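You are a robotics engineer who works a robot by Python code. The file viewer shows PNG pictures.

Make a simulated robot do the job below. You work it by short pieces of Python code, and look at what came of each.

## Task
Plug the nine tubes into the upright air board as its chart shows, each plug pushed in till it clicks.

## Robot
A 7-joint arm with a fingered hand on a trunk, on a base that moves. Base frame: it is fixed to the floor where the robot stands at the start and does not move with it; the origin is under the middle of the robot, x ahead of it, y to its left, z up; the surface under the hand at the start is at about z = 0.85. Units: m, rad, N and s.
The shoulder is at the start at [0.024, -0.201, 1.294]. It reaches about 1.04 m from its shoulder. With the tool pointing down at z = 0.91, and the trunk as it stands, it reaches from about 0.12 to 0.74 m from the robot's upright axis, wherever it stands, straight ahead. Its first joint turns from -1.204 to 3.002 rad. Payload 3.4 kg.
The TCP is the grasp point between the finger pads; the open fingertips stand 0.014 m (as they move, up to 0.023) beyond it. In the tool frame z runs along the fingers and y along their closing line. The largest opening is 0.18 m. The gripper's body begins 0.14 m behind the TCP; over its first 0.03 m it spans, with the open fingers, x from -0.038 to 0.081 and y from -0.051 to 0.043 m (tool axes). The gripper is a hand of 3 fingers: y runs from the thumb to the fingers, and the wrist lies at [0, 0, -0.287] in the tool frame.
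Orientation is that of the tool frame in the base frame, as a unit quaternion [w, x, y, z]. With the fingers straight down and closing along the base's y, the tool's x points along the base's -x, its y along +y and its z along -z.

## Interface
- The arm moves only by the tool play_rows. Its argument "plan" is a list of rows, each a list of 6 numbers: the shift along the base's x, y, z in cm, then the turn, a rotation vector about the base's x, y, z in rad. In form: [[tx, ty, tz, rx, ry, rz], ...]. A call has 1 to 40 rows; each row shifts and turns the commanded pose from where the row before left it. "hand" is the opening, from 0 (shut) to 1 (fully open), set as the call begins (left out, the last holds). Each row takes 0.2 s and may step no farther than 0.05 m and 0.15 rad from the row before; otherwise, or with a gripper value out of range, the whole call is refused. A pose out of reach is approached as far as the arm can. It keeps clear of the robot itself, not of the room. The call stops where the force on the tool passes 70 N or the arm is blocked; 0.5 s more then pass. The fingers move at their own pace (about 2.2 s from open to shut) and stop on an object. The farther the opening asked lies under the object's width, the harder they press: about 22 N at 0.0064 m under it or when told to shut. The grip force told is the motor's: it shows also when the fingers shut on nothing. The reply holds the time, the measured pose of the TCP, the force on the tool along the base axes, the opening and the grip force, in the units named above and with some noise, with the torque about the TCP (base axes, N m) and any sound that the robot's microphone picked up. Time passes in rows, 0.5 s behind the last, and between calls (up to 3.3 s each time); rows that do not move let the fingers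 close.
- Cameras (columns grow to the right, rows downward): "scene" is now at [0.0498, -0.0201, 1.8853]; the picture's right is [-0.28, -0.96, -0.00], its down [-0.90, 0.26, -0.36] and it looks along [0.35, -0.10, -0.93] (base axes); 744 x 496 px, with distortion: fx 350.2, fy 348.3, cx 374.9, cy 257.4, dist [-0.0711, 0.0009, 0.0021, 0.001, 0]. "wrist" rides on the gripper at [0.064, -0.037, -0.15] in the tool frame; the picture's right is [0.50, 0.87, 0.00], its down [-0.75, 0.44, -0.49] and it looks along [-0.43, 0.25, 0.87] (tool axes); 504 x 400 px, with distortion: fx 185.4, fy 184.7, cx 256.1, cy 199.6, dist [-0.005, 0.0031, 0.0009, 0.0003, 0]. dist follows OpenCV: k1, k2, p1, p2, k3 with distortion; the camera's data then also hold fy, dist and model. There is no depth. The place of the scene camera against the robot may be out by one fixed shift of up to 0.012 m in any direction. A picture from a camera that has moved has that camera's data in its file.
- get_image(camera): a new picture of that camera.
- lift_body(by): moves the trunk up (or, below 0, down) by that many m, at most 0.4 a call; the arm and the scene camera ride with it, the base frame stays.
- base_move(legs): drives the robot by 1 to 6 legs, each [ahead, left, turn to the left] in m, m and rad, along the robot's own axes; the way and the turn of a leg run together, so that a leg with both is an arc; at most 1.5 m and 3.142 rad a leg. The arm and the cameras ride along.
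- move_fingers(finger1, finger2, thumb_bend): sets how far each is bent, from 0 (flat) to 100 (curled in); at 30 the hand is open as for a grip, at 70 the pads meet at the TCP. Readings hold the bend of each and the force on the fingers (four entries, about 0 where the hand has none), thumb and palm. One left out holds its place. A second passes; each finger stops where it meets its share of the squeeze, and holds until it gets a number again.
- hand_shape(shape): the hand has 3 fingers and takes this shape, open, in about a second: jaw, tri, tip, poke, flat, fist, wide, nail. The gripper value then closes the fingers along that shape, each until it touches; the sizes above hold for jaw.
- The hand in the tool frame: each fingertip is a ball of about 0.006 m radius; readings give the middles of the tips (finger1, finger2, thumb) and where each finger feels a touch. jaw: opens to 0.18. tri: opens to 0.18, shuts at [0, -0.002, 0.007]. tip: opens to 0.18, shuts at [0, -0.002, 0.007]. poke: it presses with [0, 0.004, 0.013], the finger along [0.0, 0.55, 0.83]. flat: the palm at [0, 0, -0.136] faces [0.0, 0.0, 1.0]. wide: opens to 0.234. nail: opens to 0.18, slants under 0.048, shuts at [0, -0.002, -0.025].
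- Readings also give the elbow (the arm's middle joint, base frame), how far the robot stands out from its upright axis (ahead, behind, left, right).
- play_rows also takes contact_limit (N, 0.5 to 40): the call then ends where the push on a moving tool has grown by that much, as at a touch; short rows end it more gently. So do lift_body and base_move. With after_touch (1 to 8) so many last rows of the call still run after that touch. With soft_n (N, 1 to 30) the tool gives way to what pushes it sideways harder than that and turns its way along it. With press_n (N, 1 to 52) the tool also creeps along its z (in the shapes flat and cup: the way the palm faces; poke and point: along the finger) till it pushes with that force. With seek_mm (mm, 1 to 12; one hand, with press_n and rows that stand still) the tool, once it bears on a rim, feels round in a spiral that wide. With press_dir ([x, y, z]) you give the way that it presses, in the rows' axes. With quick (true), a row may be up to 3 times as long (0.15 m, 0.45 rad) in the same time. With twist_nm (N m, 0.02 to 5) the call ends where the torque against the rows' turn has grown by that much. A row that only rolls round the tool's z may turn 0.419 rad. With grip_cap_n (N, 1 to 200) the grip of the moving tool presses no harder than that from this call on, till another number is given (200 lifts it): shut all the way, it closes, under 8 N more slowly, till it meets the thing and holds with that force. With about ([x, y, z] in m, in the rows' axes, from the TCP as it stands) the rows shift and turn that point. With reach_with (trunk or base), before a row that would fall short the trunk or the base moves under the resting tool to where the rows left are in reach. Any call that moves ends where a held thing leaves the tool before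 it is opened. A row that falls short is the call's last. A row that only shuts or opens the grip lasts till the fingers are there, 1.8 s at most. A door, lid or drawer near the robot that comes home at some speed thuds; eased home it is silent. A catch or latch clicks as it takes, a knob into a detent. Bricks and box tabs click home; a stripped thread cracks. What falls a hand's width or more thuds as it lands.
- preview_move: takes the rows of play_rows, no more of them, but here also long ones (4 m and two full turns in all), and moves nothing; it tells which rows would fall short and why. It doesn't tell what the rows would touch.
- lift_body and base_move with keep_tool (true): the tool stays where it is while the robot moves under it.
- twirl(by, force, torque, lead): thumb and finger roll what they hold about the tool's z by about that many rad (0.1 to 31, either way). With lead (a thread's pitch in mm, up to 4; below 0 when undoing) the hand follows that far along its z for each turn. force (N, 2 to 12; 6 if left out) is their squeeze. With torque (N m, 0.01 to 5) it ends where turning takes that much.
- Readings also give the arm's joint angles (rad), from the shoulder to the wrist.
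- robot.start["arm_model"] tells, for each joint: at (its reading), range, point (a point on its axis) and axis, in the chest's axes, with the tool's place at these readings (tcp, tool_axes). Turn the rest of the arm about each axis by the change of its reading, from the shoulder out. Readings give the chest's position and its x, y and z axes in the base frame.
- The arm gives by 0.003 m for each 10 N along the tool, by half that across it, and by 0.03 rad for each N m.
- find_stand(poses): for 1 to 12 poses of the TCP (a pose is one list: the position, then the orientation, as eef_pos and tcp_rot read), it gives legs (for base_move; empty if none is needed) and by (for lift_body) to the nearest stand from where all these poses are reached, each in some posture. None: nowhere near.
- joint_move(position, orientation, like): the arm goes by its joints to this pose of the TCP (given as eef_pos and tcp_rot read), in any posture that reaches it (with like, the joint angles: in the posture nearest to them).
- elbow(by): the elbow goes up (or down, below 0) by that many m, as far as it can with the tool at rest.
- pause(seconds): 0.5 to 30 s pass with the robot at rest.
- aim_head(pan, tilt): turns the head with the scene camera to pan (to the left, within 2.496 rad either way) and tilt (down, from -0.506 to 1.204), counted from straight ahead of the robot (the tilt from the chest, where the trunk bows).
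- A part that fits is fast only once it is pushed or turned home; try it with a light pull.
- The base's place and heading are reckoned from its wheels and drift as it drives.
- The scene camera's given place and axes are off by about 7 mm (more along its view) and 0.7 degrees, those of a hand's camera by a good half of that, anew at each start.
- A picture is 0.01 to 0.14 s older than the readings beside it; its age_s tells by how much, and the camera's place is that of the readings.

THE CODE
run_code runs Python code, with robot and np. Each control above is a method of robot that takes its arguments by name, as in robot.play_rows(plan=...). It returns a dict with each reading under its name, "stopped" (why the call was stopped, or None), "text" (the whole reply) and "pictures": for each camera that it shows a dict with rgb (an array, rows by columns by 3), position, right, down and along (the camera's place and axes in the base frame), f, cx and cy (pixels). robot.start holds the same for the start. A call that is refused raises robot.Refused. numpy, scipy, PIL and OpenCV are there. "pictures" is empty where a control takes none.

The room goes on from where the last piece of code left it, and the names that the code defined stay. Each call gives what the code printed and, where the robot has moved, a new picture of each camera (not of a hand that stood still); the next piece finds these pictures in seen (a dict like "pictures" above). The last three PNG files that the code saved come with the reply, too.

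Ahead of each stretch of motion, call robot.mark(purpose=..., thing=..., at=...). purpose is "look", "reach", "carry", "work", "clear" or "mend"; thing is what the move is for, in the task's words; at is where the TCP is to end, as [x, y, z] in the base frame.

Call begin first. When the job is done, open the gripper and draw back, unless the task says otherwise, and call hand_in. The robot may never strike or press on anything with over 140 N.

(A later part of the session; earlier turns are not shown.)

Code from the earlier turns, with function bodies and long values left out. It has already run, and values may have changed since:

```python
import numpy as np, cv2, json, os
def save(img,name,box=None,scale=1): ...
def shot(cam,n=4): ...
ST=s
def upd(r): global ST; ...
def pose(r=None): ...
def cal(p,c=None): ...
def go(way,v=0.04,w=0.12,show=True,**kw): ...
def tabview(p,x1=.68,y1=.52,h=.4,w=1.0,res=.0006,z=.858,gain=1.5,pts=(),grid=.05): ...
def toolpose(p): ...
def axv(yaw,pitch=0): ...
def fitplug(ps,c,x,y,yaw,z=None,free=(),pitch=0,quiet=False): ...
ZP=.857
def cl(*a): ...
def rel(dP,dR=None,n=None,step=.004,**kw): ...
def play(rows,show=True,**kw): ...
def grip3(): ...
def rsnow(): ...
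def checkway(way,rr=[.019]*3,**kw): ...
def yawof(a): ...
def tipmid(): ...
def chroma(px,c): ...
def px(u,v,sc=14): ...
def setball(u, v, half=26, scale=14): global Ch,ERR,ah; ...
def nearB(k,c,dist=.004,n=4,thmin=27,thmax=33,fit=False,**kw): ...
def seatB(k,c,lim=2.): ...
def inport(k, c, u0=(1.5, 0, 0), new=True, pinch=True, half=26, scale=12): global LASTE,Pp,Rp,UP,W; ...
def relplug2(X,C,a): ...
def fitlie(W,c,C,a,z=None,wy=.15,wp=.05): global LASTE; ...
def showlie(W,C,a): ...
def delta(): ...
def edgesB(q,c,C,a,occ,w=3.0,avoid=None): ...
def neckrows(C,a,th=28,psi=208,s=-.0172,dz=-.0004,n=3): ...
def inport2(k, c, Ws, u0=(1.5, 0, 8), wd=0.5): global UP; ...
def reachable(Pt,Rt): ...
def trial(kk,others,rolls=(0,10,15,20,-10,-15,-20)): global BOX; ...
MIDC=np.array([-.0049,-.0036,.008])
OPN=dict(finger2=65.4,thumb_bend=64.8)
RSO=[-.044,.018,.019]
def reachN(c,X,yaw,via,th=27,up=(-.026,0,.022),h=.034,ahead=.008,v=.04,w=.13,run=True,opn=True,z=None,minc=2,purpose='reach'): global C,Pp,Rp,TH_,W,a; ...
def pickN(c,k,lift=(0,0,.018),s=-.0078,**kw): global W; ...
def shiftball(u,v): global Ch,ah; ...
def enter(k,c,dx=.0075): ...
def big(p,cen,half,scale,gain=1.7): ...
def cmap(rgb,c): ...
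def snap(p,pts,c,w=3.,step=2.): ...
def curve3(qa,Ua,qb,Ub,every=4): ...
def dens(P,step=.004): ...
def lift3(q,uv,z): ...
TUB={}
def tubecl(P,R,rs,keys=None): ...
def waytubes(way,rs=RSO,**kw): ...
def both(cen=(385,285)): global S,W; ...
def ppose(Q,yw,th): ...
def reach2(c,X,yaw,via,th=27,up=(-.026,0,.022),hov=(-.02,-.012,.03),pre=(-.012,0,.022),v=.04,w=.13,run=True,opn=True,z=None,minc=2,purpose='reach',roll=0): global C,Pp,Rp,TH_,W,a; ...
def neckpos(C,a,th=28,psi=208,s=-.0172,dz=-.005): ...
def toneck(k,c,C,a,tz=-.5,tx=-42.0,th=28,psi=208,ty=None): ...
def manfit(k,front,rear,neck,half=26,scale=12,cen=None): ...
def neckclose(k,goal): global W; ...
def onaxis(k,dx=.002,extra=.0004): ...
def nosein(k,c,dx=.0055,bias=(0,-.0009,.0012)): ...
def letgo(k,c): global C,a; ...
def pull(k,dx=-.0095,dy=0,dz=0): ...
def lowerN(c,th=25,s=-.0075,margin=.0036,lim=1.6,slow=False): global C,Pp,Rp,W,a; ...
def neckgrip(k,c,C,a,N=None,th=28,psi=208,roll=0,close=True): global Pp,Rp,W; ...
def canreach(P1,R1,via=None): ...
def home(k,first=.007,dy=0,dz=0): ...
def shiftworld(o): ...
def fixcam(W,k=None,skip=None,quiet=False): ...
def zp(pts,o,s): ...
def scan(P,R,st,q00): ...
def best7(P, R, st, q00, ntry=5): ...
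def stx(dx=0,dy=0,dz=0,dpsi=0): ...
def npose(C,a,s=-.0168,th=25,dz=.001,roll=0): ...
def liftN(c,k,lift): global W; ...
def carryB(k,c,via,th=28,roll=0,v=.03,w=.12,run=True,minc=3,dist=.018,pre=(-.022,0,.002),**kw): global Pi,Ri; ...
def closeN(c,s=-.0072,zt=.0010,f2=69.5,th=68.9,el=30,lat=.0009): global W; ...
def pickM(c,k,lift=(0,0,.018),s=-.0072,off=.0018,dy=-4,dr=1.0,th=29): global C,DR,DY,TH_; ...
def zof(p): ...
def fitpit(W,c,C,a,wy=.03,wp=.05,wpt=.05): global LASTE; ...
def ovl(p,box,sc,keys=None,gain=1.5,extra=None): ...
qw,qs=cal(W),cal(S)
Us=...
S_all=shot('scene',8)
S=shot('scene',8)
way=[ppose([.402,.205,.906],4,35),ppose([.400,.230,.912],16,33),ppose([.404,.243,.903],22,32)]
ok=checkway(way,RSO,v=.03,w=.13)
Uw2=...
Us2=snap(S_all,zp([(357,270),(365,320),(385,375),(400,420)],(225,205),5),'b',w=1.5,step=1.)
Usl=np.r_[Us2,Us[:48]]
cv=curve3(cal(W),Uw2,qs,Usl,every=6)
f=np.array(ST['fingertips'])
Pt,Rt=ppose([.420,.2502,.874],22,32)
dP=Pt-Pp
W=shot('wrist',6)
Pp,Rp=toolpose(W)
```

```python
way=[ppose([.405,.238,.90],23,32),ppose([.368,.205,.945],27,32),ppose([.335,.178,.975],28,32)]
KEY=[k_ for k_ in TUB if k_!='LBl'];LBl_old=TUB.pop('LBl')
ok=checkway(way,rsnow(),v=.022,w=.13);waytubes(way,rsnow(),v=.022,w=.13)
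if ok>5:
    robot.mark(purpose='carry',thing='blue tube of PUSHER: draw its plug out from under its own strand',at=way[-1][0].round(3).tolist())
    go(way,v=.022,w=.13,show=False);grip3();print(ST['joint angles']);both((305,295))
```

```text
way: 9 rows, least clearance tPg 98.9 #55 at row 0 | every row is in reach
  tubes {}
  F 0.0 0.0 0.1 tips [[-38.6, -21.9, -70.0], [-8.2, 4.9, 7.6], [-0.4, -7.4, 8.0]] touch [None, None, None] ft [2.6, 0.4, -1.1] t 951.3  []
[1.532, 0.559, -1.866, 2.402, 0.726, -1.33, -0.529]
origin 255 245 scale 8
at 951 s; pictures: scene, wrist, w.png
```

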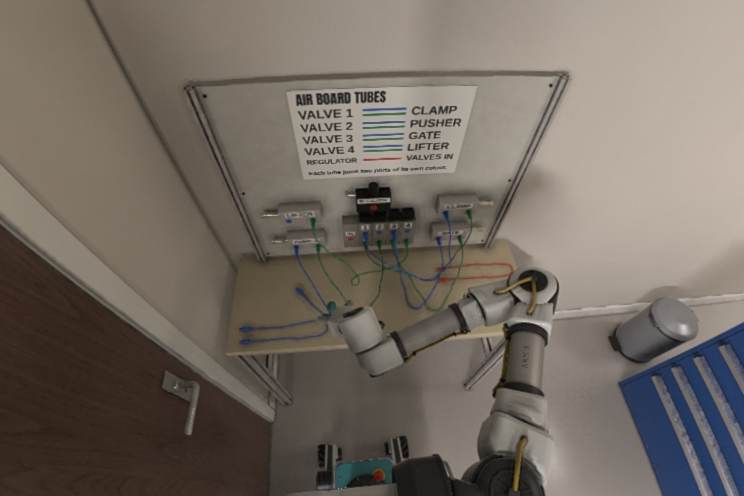

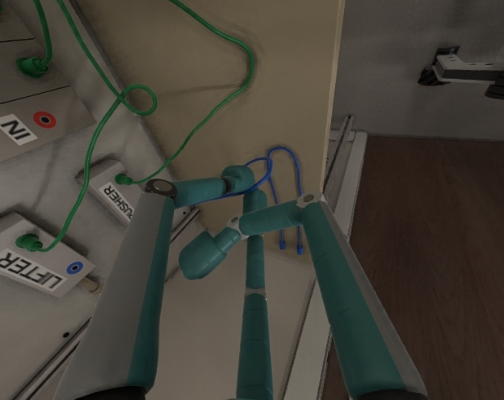

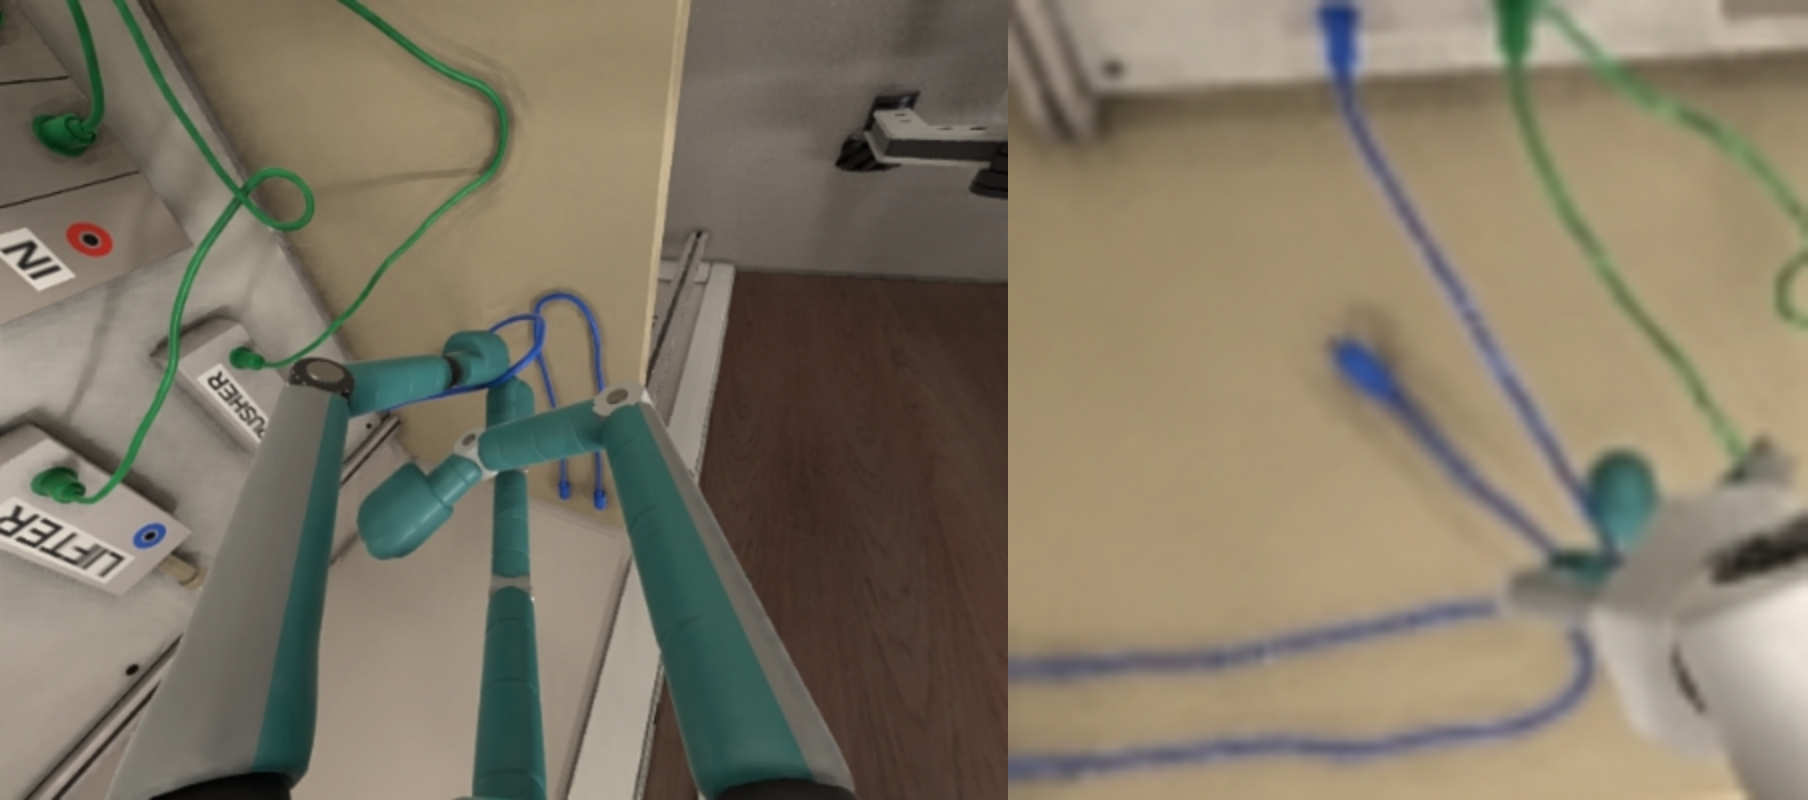

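```python
print(lift3(cal(S),zp([(1362-1008,370)],(255,245),8)[0],ZP))
way=[ppose([.338,.178,1.005],27,32),ppose([.345,.177,1.04],26,32),ppose([.356,.176,1.07],24,32)]
print([round(float(np.linalg.norm(w_[0]+w_[1]@MIDC-[.557,.289,.975])),3) for w_ in [pose()]+way])
ok=checkway(way,rsnow(),v=.022,w=.13);waytubes(way,rsnow(),v=.022,w=.13)
if ok>5:
    go(way,v=.022,w=.13,show=False);grip3();print(ST['joint angles']);both((305,295))
```

```text
[0.4909 0.2943 0.857 ]
[0.248, 0.247, 0.248, 0.249]
  way: 7 rows, least clearance tLg 177.5 #43 at row 6 | every row is in reach
  tubes {}
  F 0.1 0.0 0.1 tips [[-38.6, -21.9, -70.0], [-7.9, 4.6, 7.9], [-0.4, -7.4, 8.0]] touch [None, None, None] ft [1.6, 2.3, -1.0] t 953.3  []
[1.682, 0.548, -1.705, 2.389, 1.009, -1.384, -0.546]
origin 255 245 scale 8
at 953 s; pictures: scene, wrist, w.png
```

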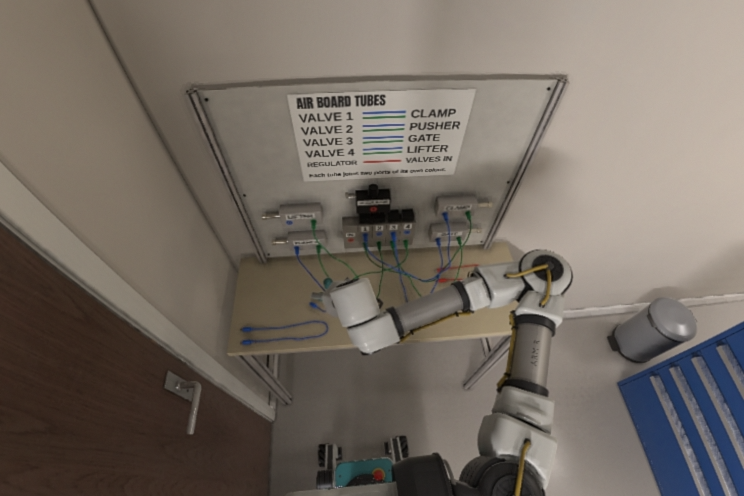

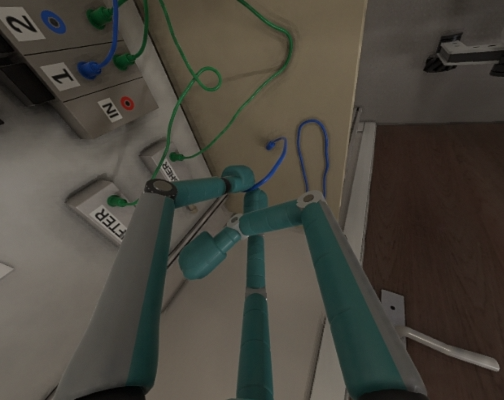

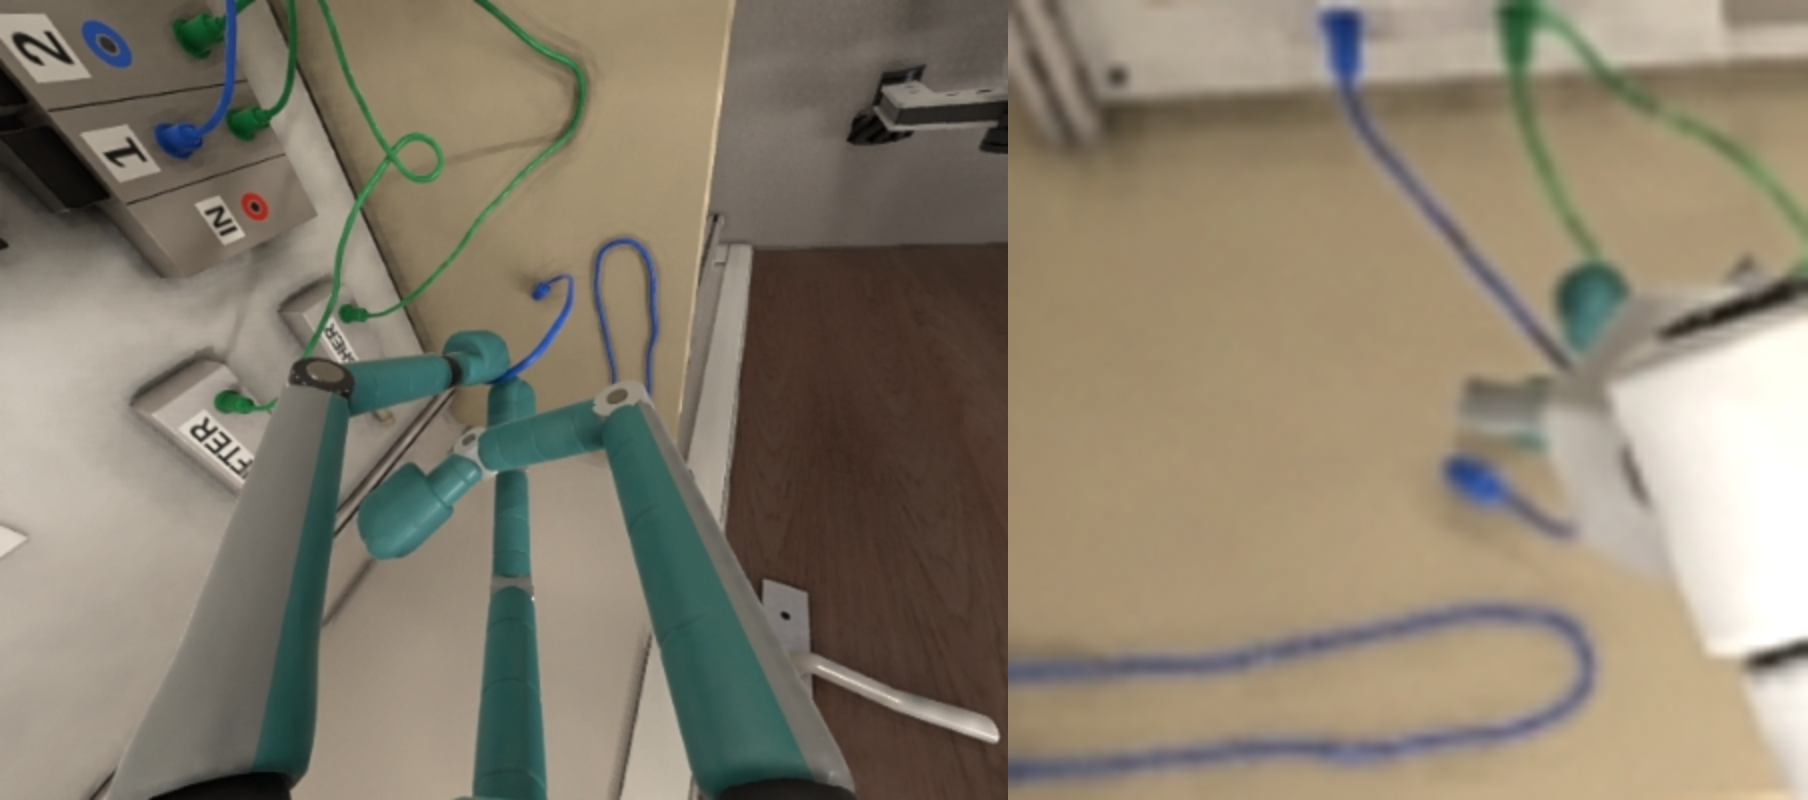

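```python
way=[ppose([.340,.225,1.072],10,31),ppose([.335,.285,1.07],-12,29),ppose([.345,.345,1.055],-32,26)]
print([round(float(np.linalg.norm(w_[0]+w_[1]@MIDC-[.557,.289,.975])),3) for w_ in [pose()]+way])
ok=checkway(way,rsnow(),v=.025,w=.13);waytubes(way,rsnow(),v=.025,w=.13)
if ok>5:
    go(way,v=.025,w=.13,show=False);grip3();print(ST['joint angles']);both((295,295))
```

```text
[0.249, 0.246, 0.242, 0.233]
  way: 10 rows, least clearance wall 85.7 #75 at row 9 | every row is in reach
  tubes {}
  F 0.0 0.1 0.1 tips [[-38.6, -21.9, -70.0], [-7.9, 4.6, 7.9], [0.5, -7.3, 8.7]] touch [None, None, None] ft [0.0, 0.4, -0.1] t 956.4  []
[1.782, -0.264, -1.702, 1.597, 1.45, -1.73, 0.354]
origin 245 245 scale 8
at 956 s; pictures: scene, wrist, w.png
```

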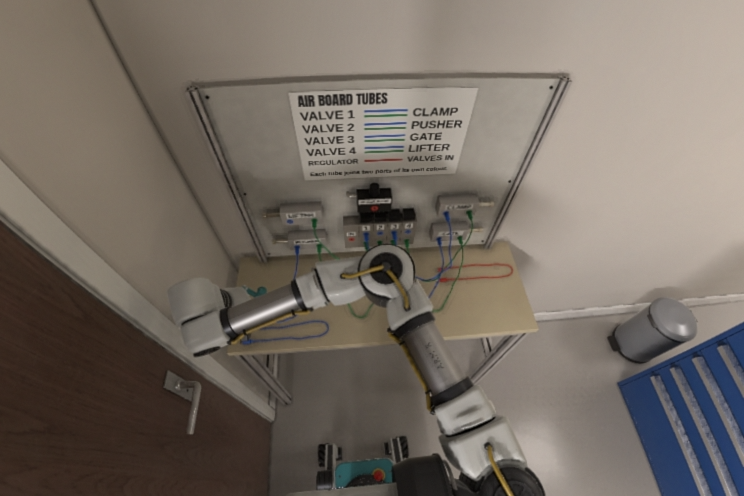

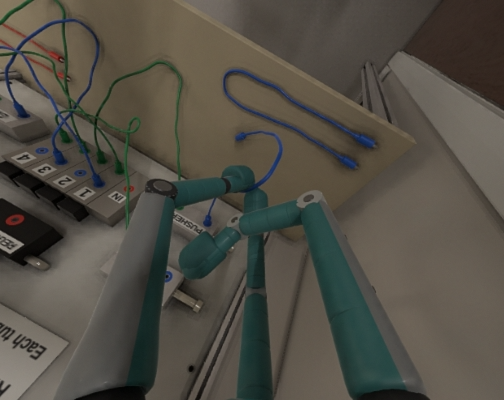

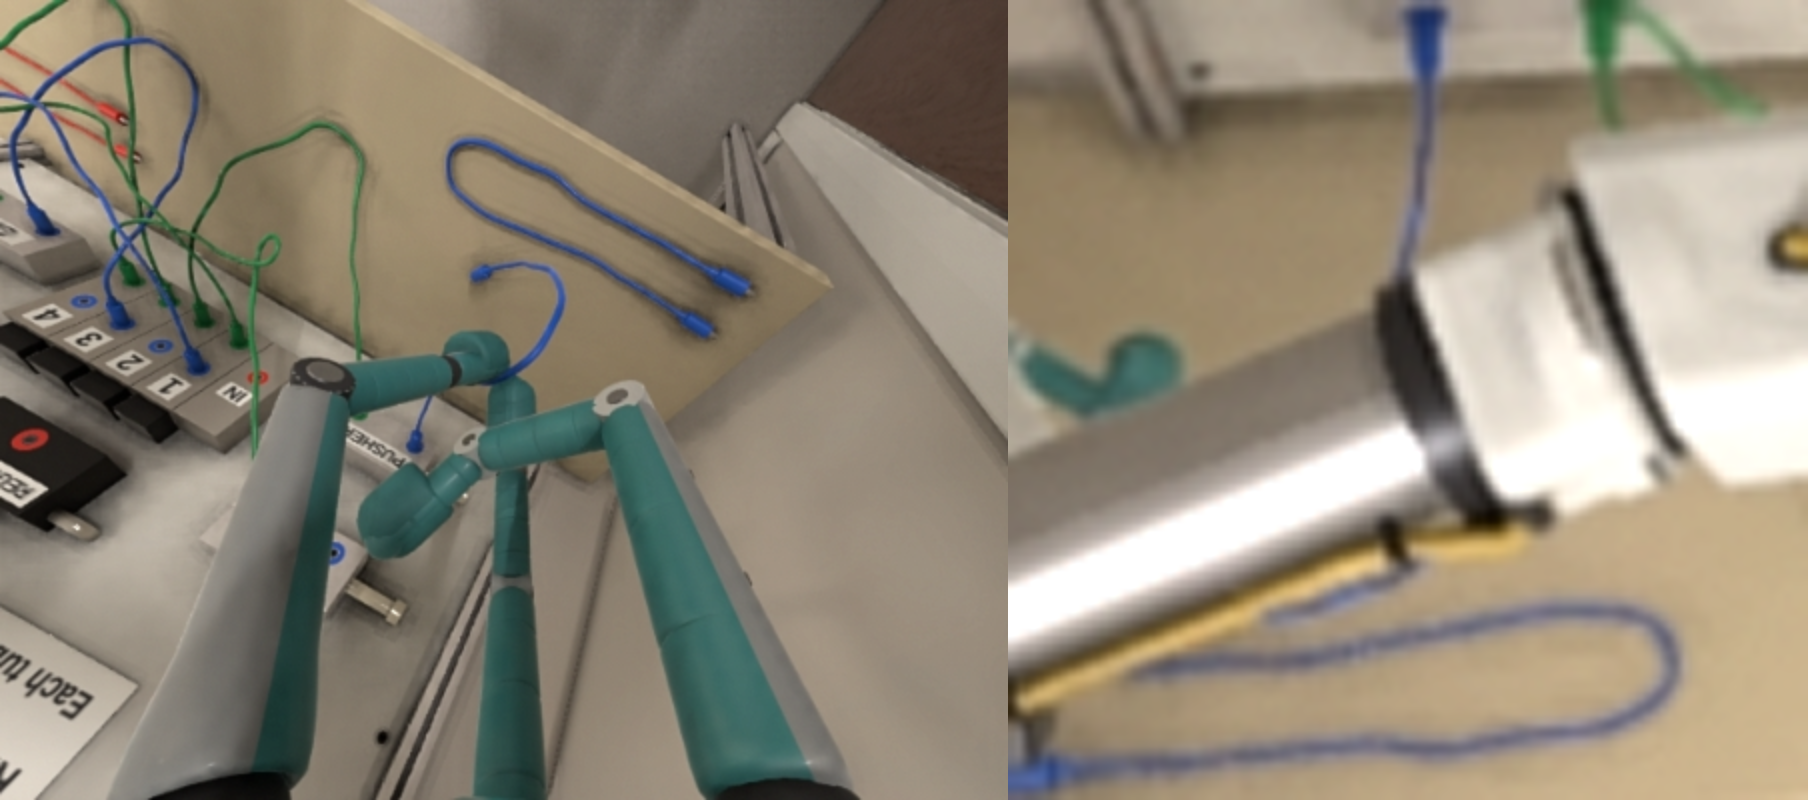

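```python
W_crane=W
q=cal(W);print(lift3(q,[237.5,137.5],.856),lift3(q,[245,135],.868))
save(tabview(q,x1=.60,y1=.52,h=.32,w=.42,res=.0005,z=.857,gain=1.8),'t.png')
for Qe in [(.40,.44),(.38,.42),(.36,.39)]:
    for yw,th in [(-50,15),(-45,20),(-60,12)]: print(Qe,yw,th,cl(*ppose([*Qe,.866],yw,th),rsnow()))
```

```text
[0.4396 0.2591 0.856 ] [0.418  0.2751 0.868 ]
(0.4, 0.44) -50 15 wall -0.7 #75
(0.4, 0.44) -45 20 wall -13.1 #75
(0.4, 0.44) -60 12 wall 4.2 #75
(0.38, 0.42) -50 15 wall 19.3 #75
(0.38, 0.42) -45 20 wall 6.9 #75
(0.38, 0.42) -60 12 wall 24.2 #75
(0.36, 0.39) -50 15 wall 49.3 #75
(0.36, 0.39) -45 20 wall 36.9 #75
(0.36, 0.39) -60 12 wall 54.2 #75
at 956 s; pictures: t.png
```

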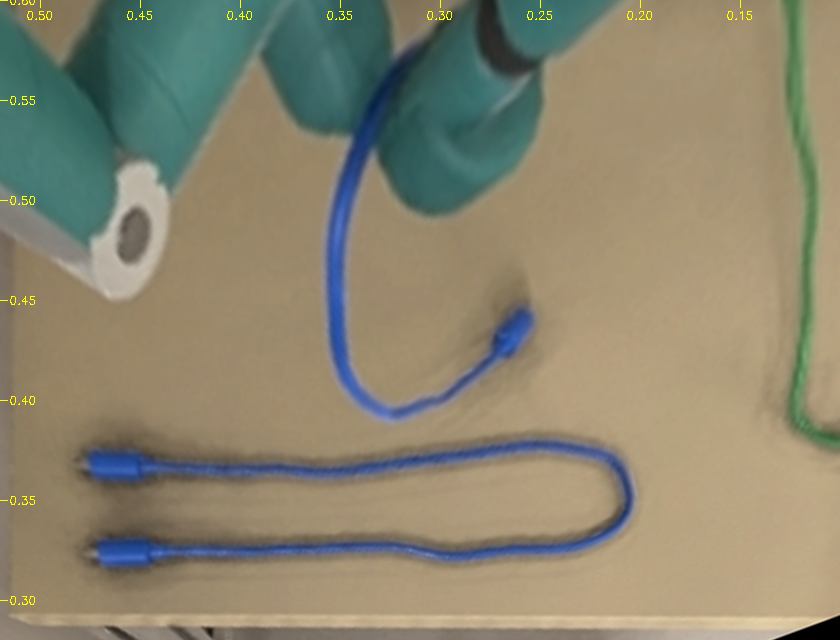

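```python
way=[ppose([.332,.375,1.04],-38,22),ppose([.340,.402,.99],-44,17),ppose([.355,.412,.93],-48,14)]
print([round(float(np.linalg.norm(w_[0]+w_[1]@MIDC-[.557,.289,.975])),3) for w_ in [pose()]+way])
ok=checkway(way,rsnow(),v=.025,w=.13);waytubes(way,rsnow(),v=.025,w=.13)
if ok>10:
    go(way,v=.025,w=.13,show=False);grip3();print(ST['joint angles']);both((285,295))
```

```text
[0.234, 0.249, 0.245, 0.241]
  way: 9 rows, least clearance wall 32.0 #75 at row 6 | would fall short: row 5, 6, 7, 8 (row 5: joint 2 at its end (1 is at the shoulder); short by 0.003 m and 0.0 rad; no clear posture reaches the last pose from here; it does with the base 0.1 m ahead and 0.0 to the left; it does with the tool turned by [0.244, 0.105, 0.017] rad about the base axes; with reach_with the robot looks for a place from which the rows are in reach)
  tubes {}
at 956 s; pictures: scene, wrist
```

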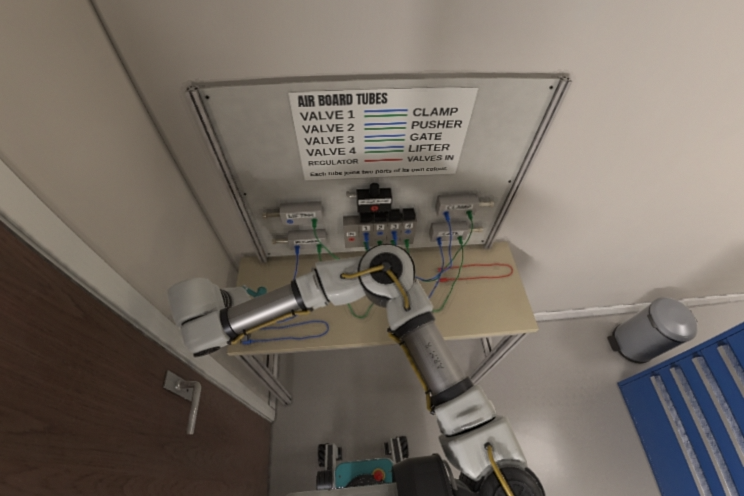

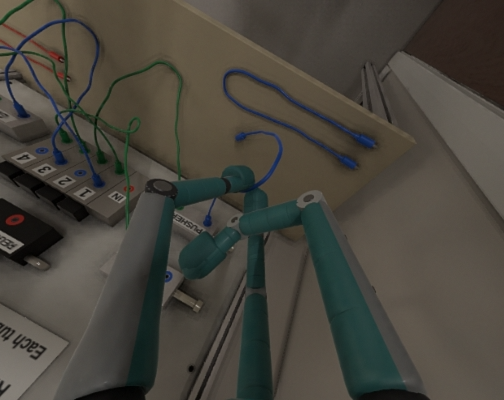

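```python
for Qe in [(.355,.412,.87),(.345,.39,.87),(.335,.37,.87)]:
    for yw,th in [(-45,5),(-30,10),(-20,20),(-35,0),(-35,20)]:
        print(Qe,yw,th,cl(*ppose(Qe,yw,th),rsnow()),canreach(*ppose(Qe,yw,th))[:95])
for Qe,yw in [((.43,.24),-45),((.43,.24),-60),((.42,.24),-80),((.42,.21),-80),((.43,.27),-60)]:
    print(Qe,yw,canreach(*ppose([*Qe,.857],yw,29))[:130])
```

```text
(0.355, 0.412, 0.87) -45 5 wall 67.8 #75 every row is in reach
(0.355, 0.412, 0.87) -30 10 wall 61.5 #75 every row is in reach
(0.355, 0.412, 0.87) -20 20 wall 53.5 #75 every row is in reach
(0.355, 0.412, 0.87) -35 0 wall 86.7 #75 every row is in reach
(0.355, 0.412, 0.87) -35 20 wall 29.0 #75 would fall short: row 7, 8 (row 7: joint 2 at its end (1 is at the shoulder); short by 0.009 m 
(0.345, 0.39, 0.87) -45 5 wall 89.8 #75 every row is in reach
(0.345, 0.39, 0.87) -30 10 wall 83.5 #75 every row is in reach
(0.345, 0.39, 0.87) -20 20 wall 75.5 #75 every row is in reach
(0.345, 0.39, 0.87) -35 0 wall 108.7 #75 every row is in reach
(0.345, 0.39, 0.87) -35 20 wall 51.0 #75 every row is in reach
(0.335, 0.37, 0.87) -45 5 wall 109.8 #75 every row is in reach
(0.335, 0.37, 0.87) -30 10 wall 103.5 #75 every row is in reach
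(0.335, 0.37, 0.87) -20 20 wall 95.5 #75 every row is in reach
(0.335, 0.37, 0.87) -35 0 wall 128.7 #75 every row is in reach
(0.335, 0.37, 0.87) -35 20 wall 71.0 #75 every row is in reach
(0.43, 0.24) -45 every row is in reach
(0.43, 0.24) -60 every row is in reach
(0.42, 0.24) -80 every row is in reach
(0.42, 0.21) -80 every row is in reach
(0.43, 0.27) -60 every row is in reach
at 956 s; pictures: scene, wrist
```

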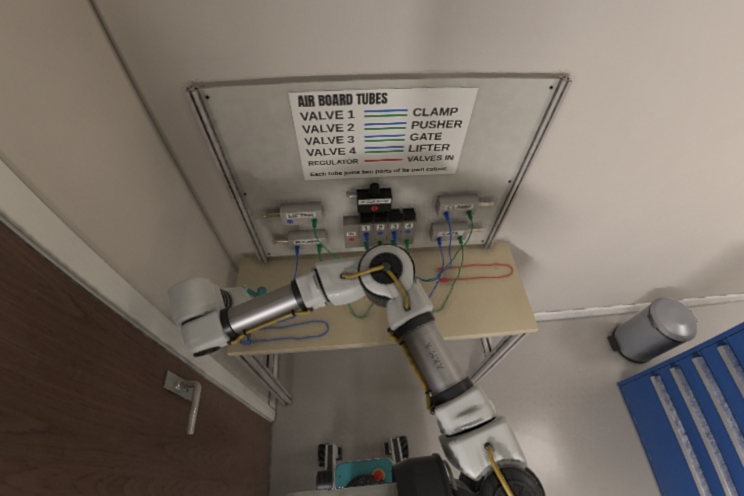

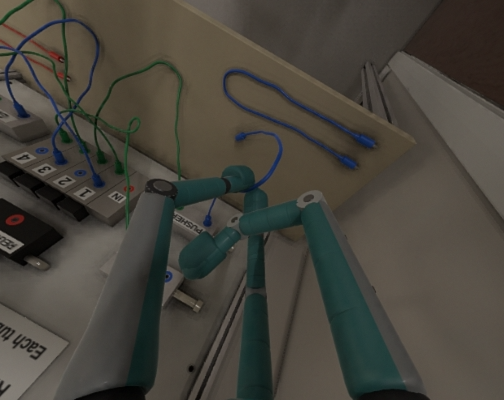

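```python
print(ST['elbow'])
way=[ppose([.332,.375,1.04],-35,20),ppose([.340,.402,.99],-36,13),ppose([.355,.412,.93],-37,9)]
ok=checkway(way,rsnow(),v=.025,w=.13);waytubes(way,rsnow(),v=.025,w=.13)
if ok>10:
    go(way,v=.025,w=.13,show=False);grip3();print(ST['joint angles'],ST['elbow'])
    W=shot('wrist',6);save(tabview(cal(W),x1=.60,y1=.52,h=.32,w=.42,res=.0005,z=.857,gain=1.8),'t.png')
```

```text
[0.2289, 0.0499, 1.3581]
  way: 9 rows, least clearance wall 56.5 #75 at row 5 | every row is in reach
  tubes {}
  F 0.0 0.0 0.0 tips [[-38.6, -21.9, -70.0], [-7.9, 4.6, 7.9], [-0.1, -8.0, 7.8]] touch [None, None, None] ft [0.2, 0.6, -0.6] t 958.7  []
[1.515, -0.384, -1.735, 1.182, 1.436, -1.517, 0.195] [0.2152, 0.0954, 1.2676]
at 959 s; pictures: scene, wrist, t.png
```

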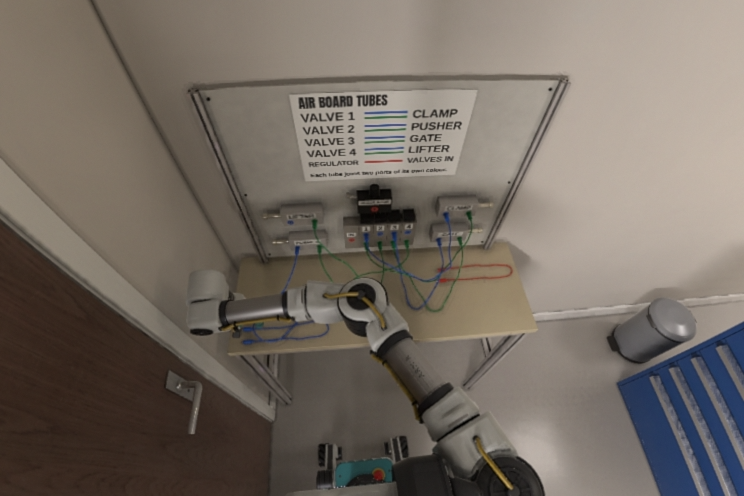

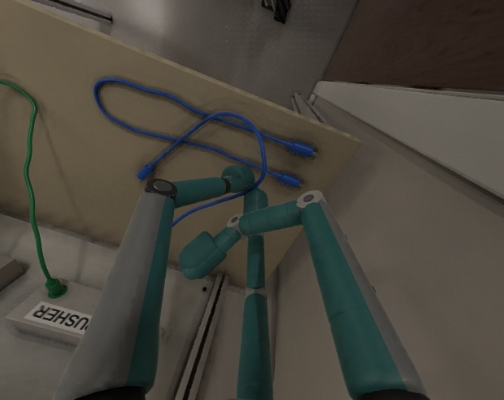

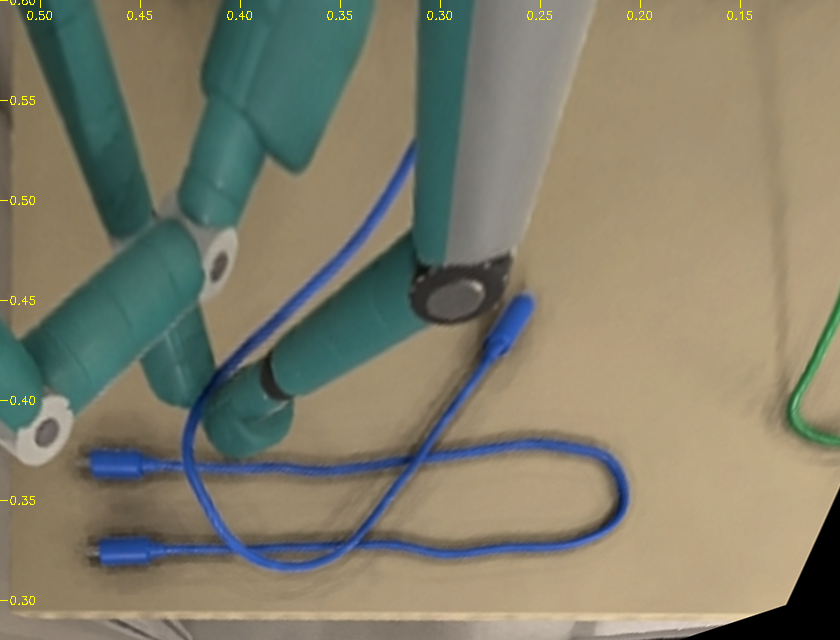

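```python
way=[ppose([.372,.428,.90],-38,6),ppose([.388,.437,.872],-40,4)]
ok=checkway(way,rsnow(),v=.02,w=.13)
if ok>5:
    go(way,v=.02,w=.13,show=False);grip3()
    robot.mark(purpose='clear',thing='blue tube of PUSHER',at=(pose()[0]+[0,-.01,.06]).round(3).tolist())
    upd(robot.move_fingers(**OPN));grip3()
    W=shot('wrist',6);save(tabview(cal(W),x1=.60,y1=.52,h=.32,w=.42,res=.0005,z=.857,gain=1.8),'t.png')
```

```text
way: 6 rows, least clearance wall 48.1 #75 at row 5 | would fall short: row 3, 4, 5 (row 3: joint 2 at its end (1 is at the shoulder); short by 0.015 m and 0.017 rad; the last pose is in reach with the trunk moved by -0.2 m; with reach_with the robot looks for a place from which the rows are in reach)
at 959 s; pictures: scene, wrist
```

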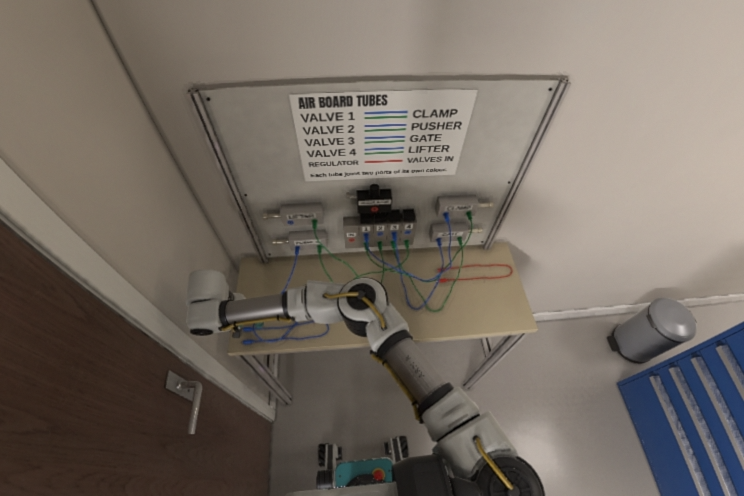

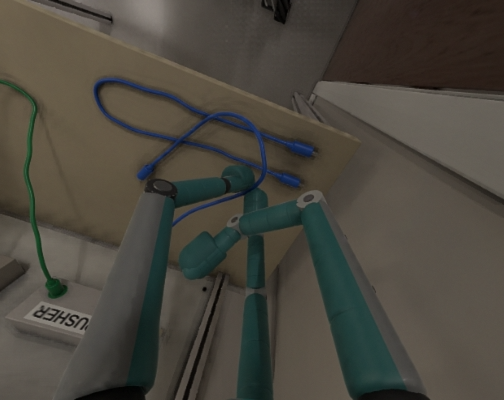

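```python
for Qe,yw,th in [((.38,.43,.873),-30,2),((.375,.425,.873),-30,5),((.37,.42,.873),-28,7),((.365,.415,.873),-30,8)]:
    way=[ppose((np.array(Qe)+[.355,.412,.93])/2+[0,.003,0],(yw-37)/2,(th+9)/2),ppose(Qe,yw,th)]
    ok=checkway(way,rsnow(),v=.02,w=.13)
    if ok>5: print(Qe);break
if ok>5:
    go(way,v=.02,w=.13,show=False);grip3()
    robot.mark(purpose='clear',thing='blue tube of PUSHER',at=(pose()[0]+[0,-.01,.06]).round(3).tolist())
    upd(robot.move_fingers(**OPN));grip3()
    W=shot('wrist',6);save(tabview(cal(W),x1=.60,y1=.52,h=.32,w=.42,res=.0005,z=.857,gain=1.8),'t.png')
```

```text
way: 6 rows, least clearance wall 56.6 #75 at row 0 | would fall short: row 4, 5 (row 4: joint 2 at its end (1 is at the shoulder); short by 0.006 m and 0.017 rad; the last pose is in reach with the trunk moved by -0.15 m; with reach_with the robot looks for a place from which the rows are in reach)
  way: 6 rows, least clearance wall 56.3 #75 at row 0 | every row is in reach
(0.375, 0.425, 0.873)
  F 0.0 0.1 0.1 tips [[-38.6, -21.9, -70.0], [-7.9, 4.6, 7.9], [-0.1, -8.0, 7.8]] touch [None, None, None] ft [0.0, -0.9, 0.0] t 960.3  []
  F 0.0 0.0 0.0 tips [[-38.6, -21.9, -70.0], [-15.9, 8.7, 8.0], [-0.1, -19.9, 7.3]] touch [None, None, None] ft [0.44, 0.14, -0.07] t 961.3  []
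at 962 s; pictures: scene, wrist, t.png
```

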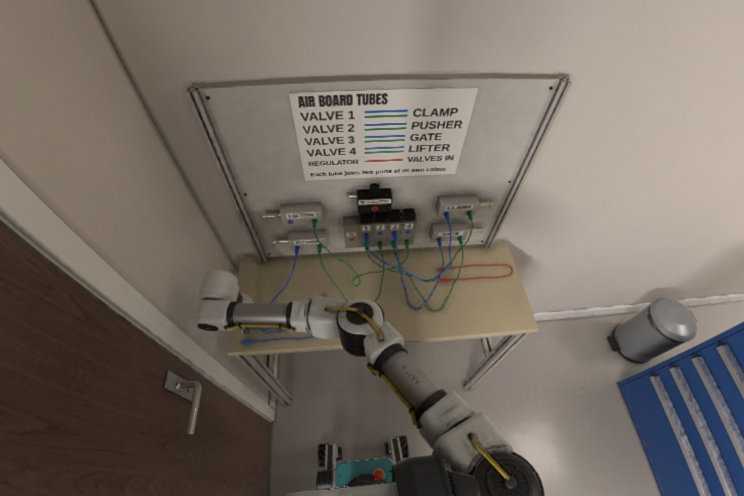

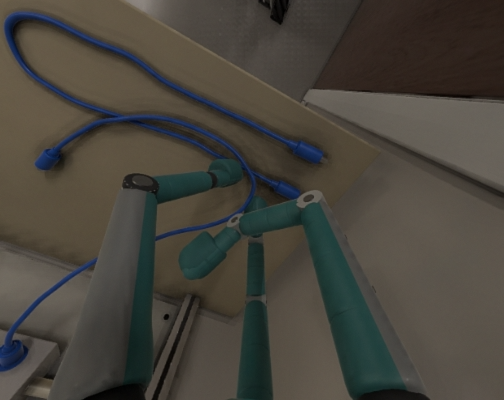

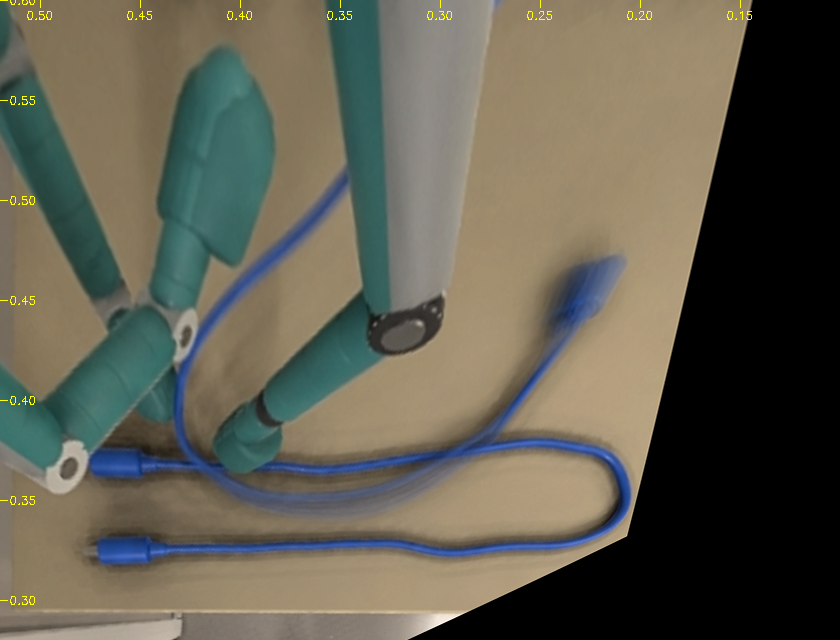

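```python
W=shot('wrist',6);save(tabview(cal(W),x1=.60,y1=.52,h=.32,w=.42,res=.0005,z=.857,gain=1.8),'t.png')
k,c='2b','b'
C,a=fitplug([W],c,.455,.225,-35,quiet=True);print(C,yawof(a))
```

```text
[0.3849 0.2723 0.857 ] -38.80795075447681
at 962 s; pictures: t.png
```

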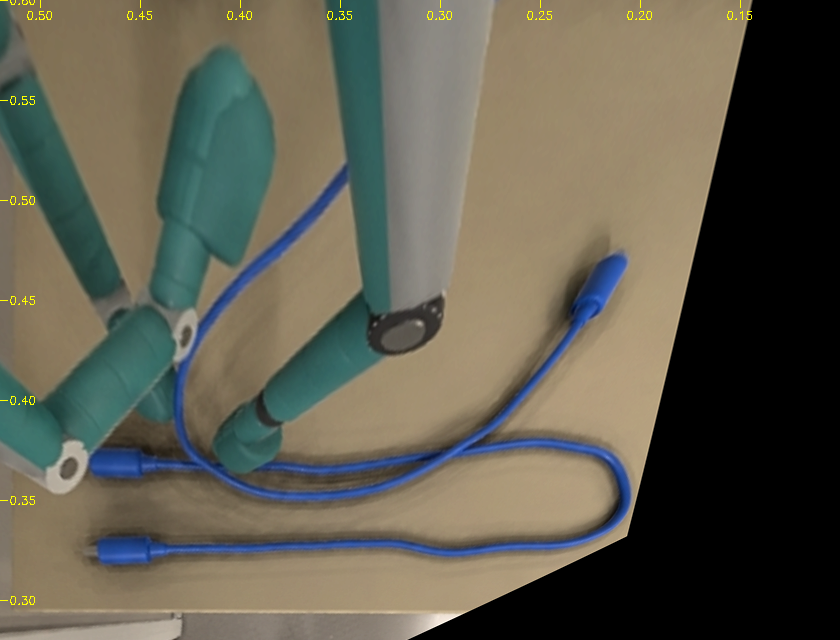

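```python
TUB['LBl']=dens(np.array([(.557,.289,.975),(.525,.298,.965),(.49,.325,.935),(.45,.372,.897),(.41,.418,.866),(.385,.428,.858)]))
save(ovl(W,(0,100,330,400),3,keys=['LBl','G2l'],gain=1.8),'w.png')
reach2(c,(.457,.219),-36,[((.362,.385,.935),.25),((.385,.30,.935),.7)],th=29,hov=(-.022,-.004,.026),pre=None,up=(-.004,-.002,.03),opn=False,v=.04,run=False)
```

```text
way: 9 rows, least clearance tPb 52.0 #34 at row 8 | every row is in reach
  tubes {'LBl': (21.7, 21, 0)}
  at hover tPb 52.0 #34 at pick tPb 42.4 #34 {}
NOT RUN
at 962 s; pictures: scene, wrist, w.png
```

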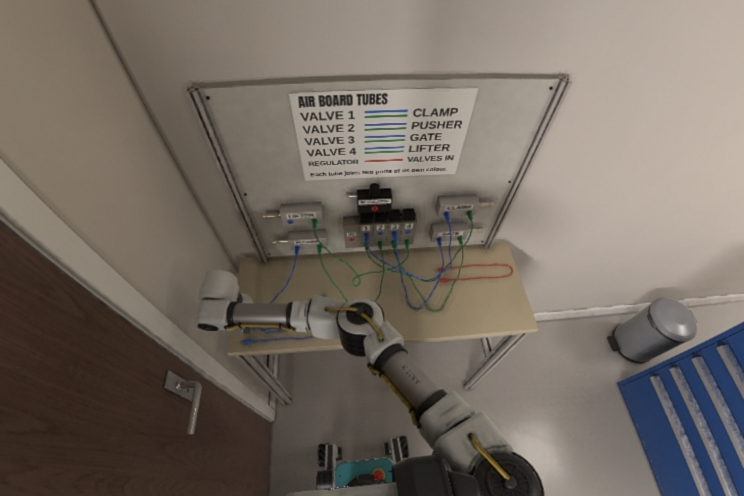

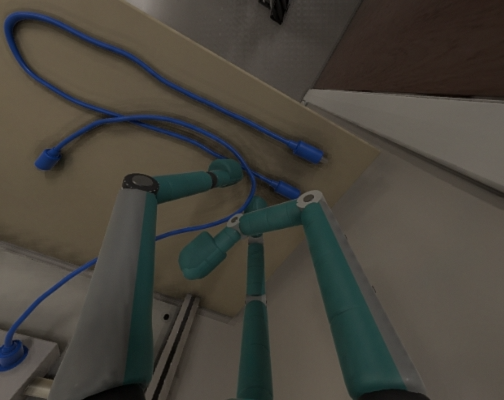

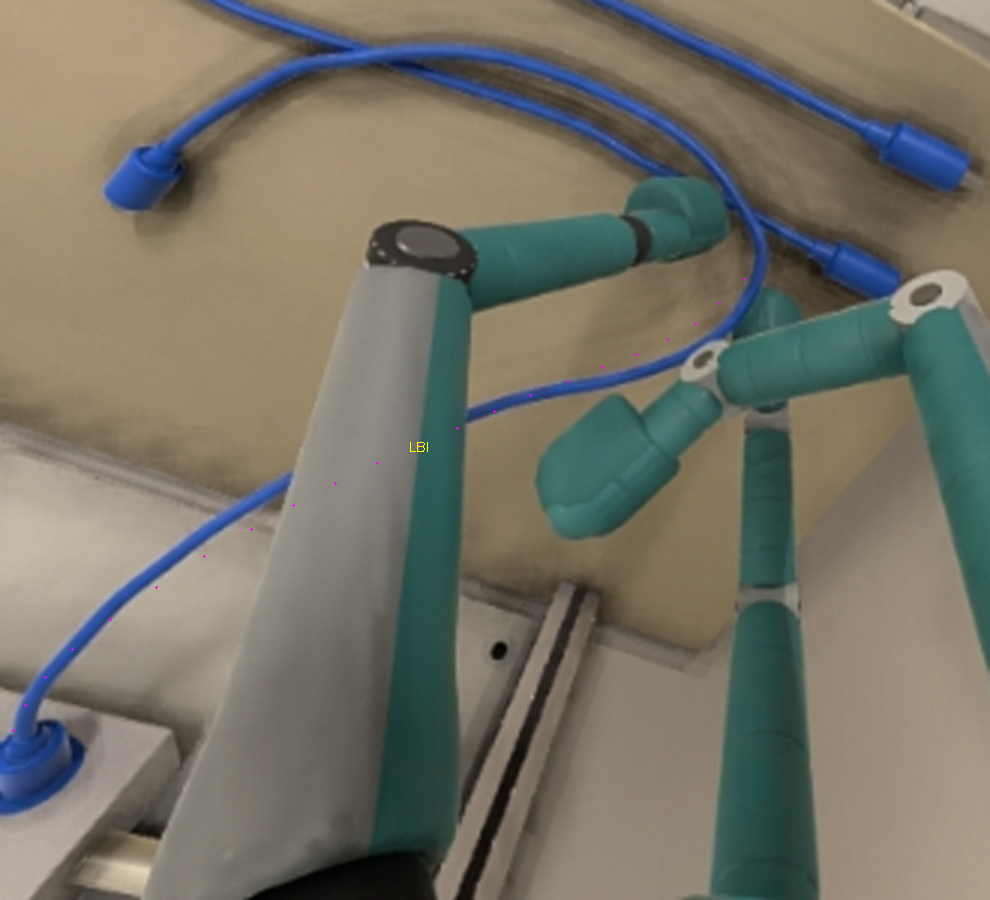

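```python
reach2(c,(.457,.219),-36,[((.362,.385,.935),.25),((.385,.30,.935),.7)],th=29,hov=(-.022,-.004,.026),pre=None,up=(-.004,-.002,.03),opn=False,v=.04)
print(C,yawof(a))
```

```text
way: 9 rows, least clearance tPb 52.0 #34 at row 8 | every row is in reach
  tubes {'LBl': (21.7, 21, 0)}
  at hover tPb 52.0 #34 at pick tPb 42.4 #34 {}
  F 0.0 0.0 0.0 tips [[-38.6, -21.9, -70.0], [-15.9, 8.7, 8.0], [-0.1, -19.9, 7.3]] touch [None, None, None] ft [-0.4, 0.2, -0.1] t 965.4  []
[1.375, -0.028, -1.815, 1.557, 0.976, -1.669, 0.251]
lying [418.7 245.9 -37.1] n 30 rms 0.20
[0.4187 0.2459 0.857 ] -37.10688664807053
at 965 s; pictures: scene, wrist, w.png
```

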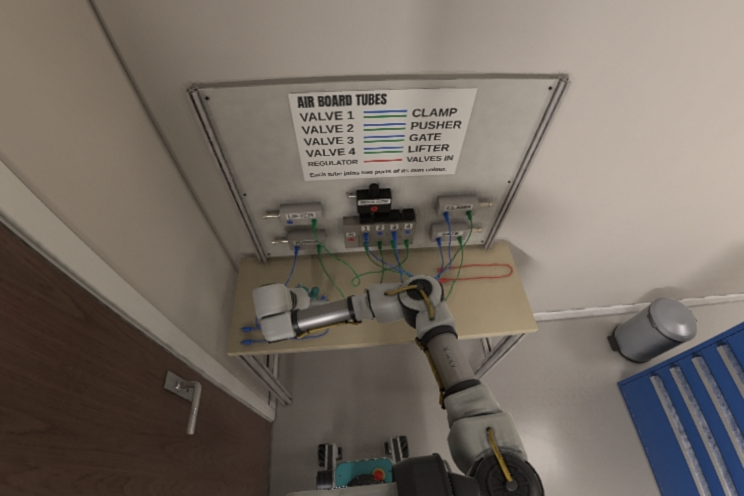

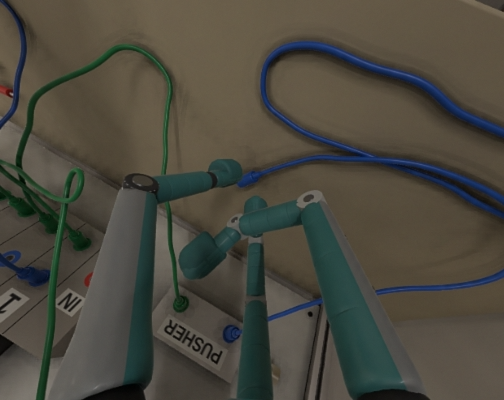

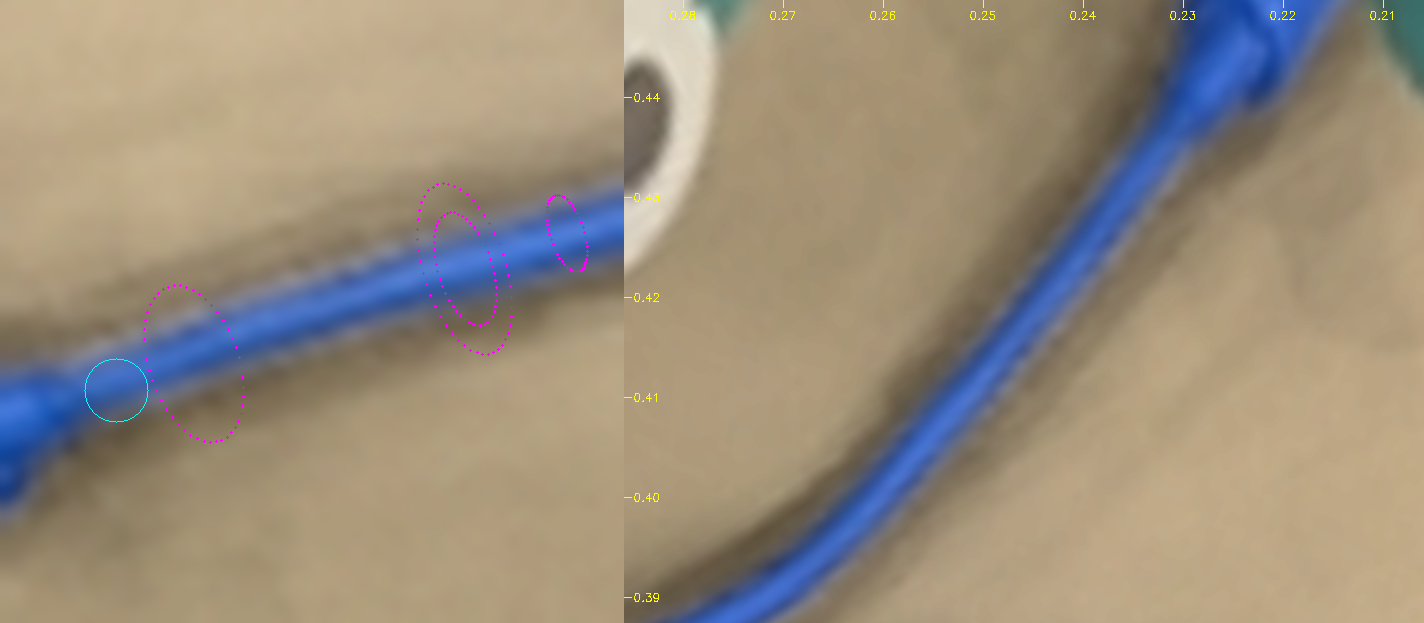

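```python
C,a=fitlie(W,c,np.array([.4555,.2185,ZP]),axv(-35),wy=.03);showlie(W,C,a);print(C,yawof(a))
```

```text
lying [454.6 214.4 -37.2] n 19 rms 0.24
[0.4546 0.2144 0.857 ] -37.22470128852152
at 965 s; pictures: w.png
```

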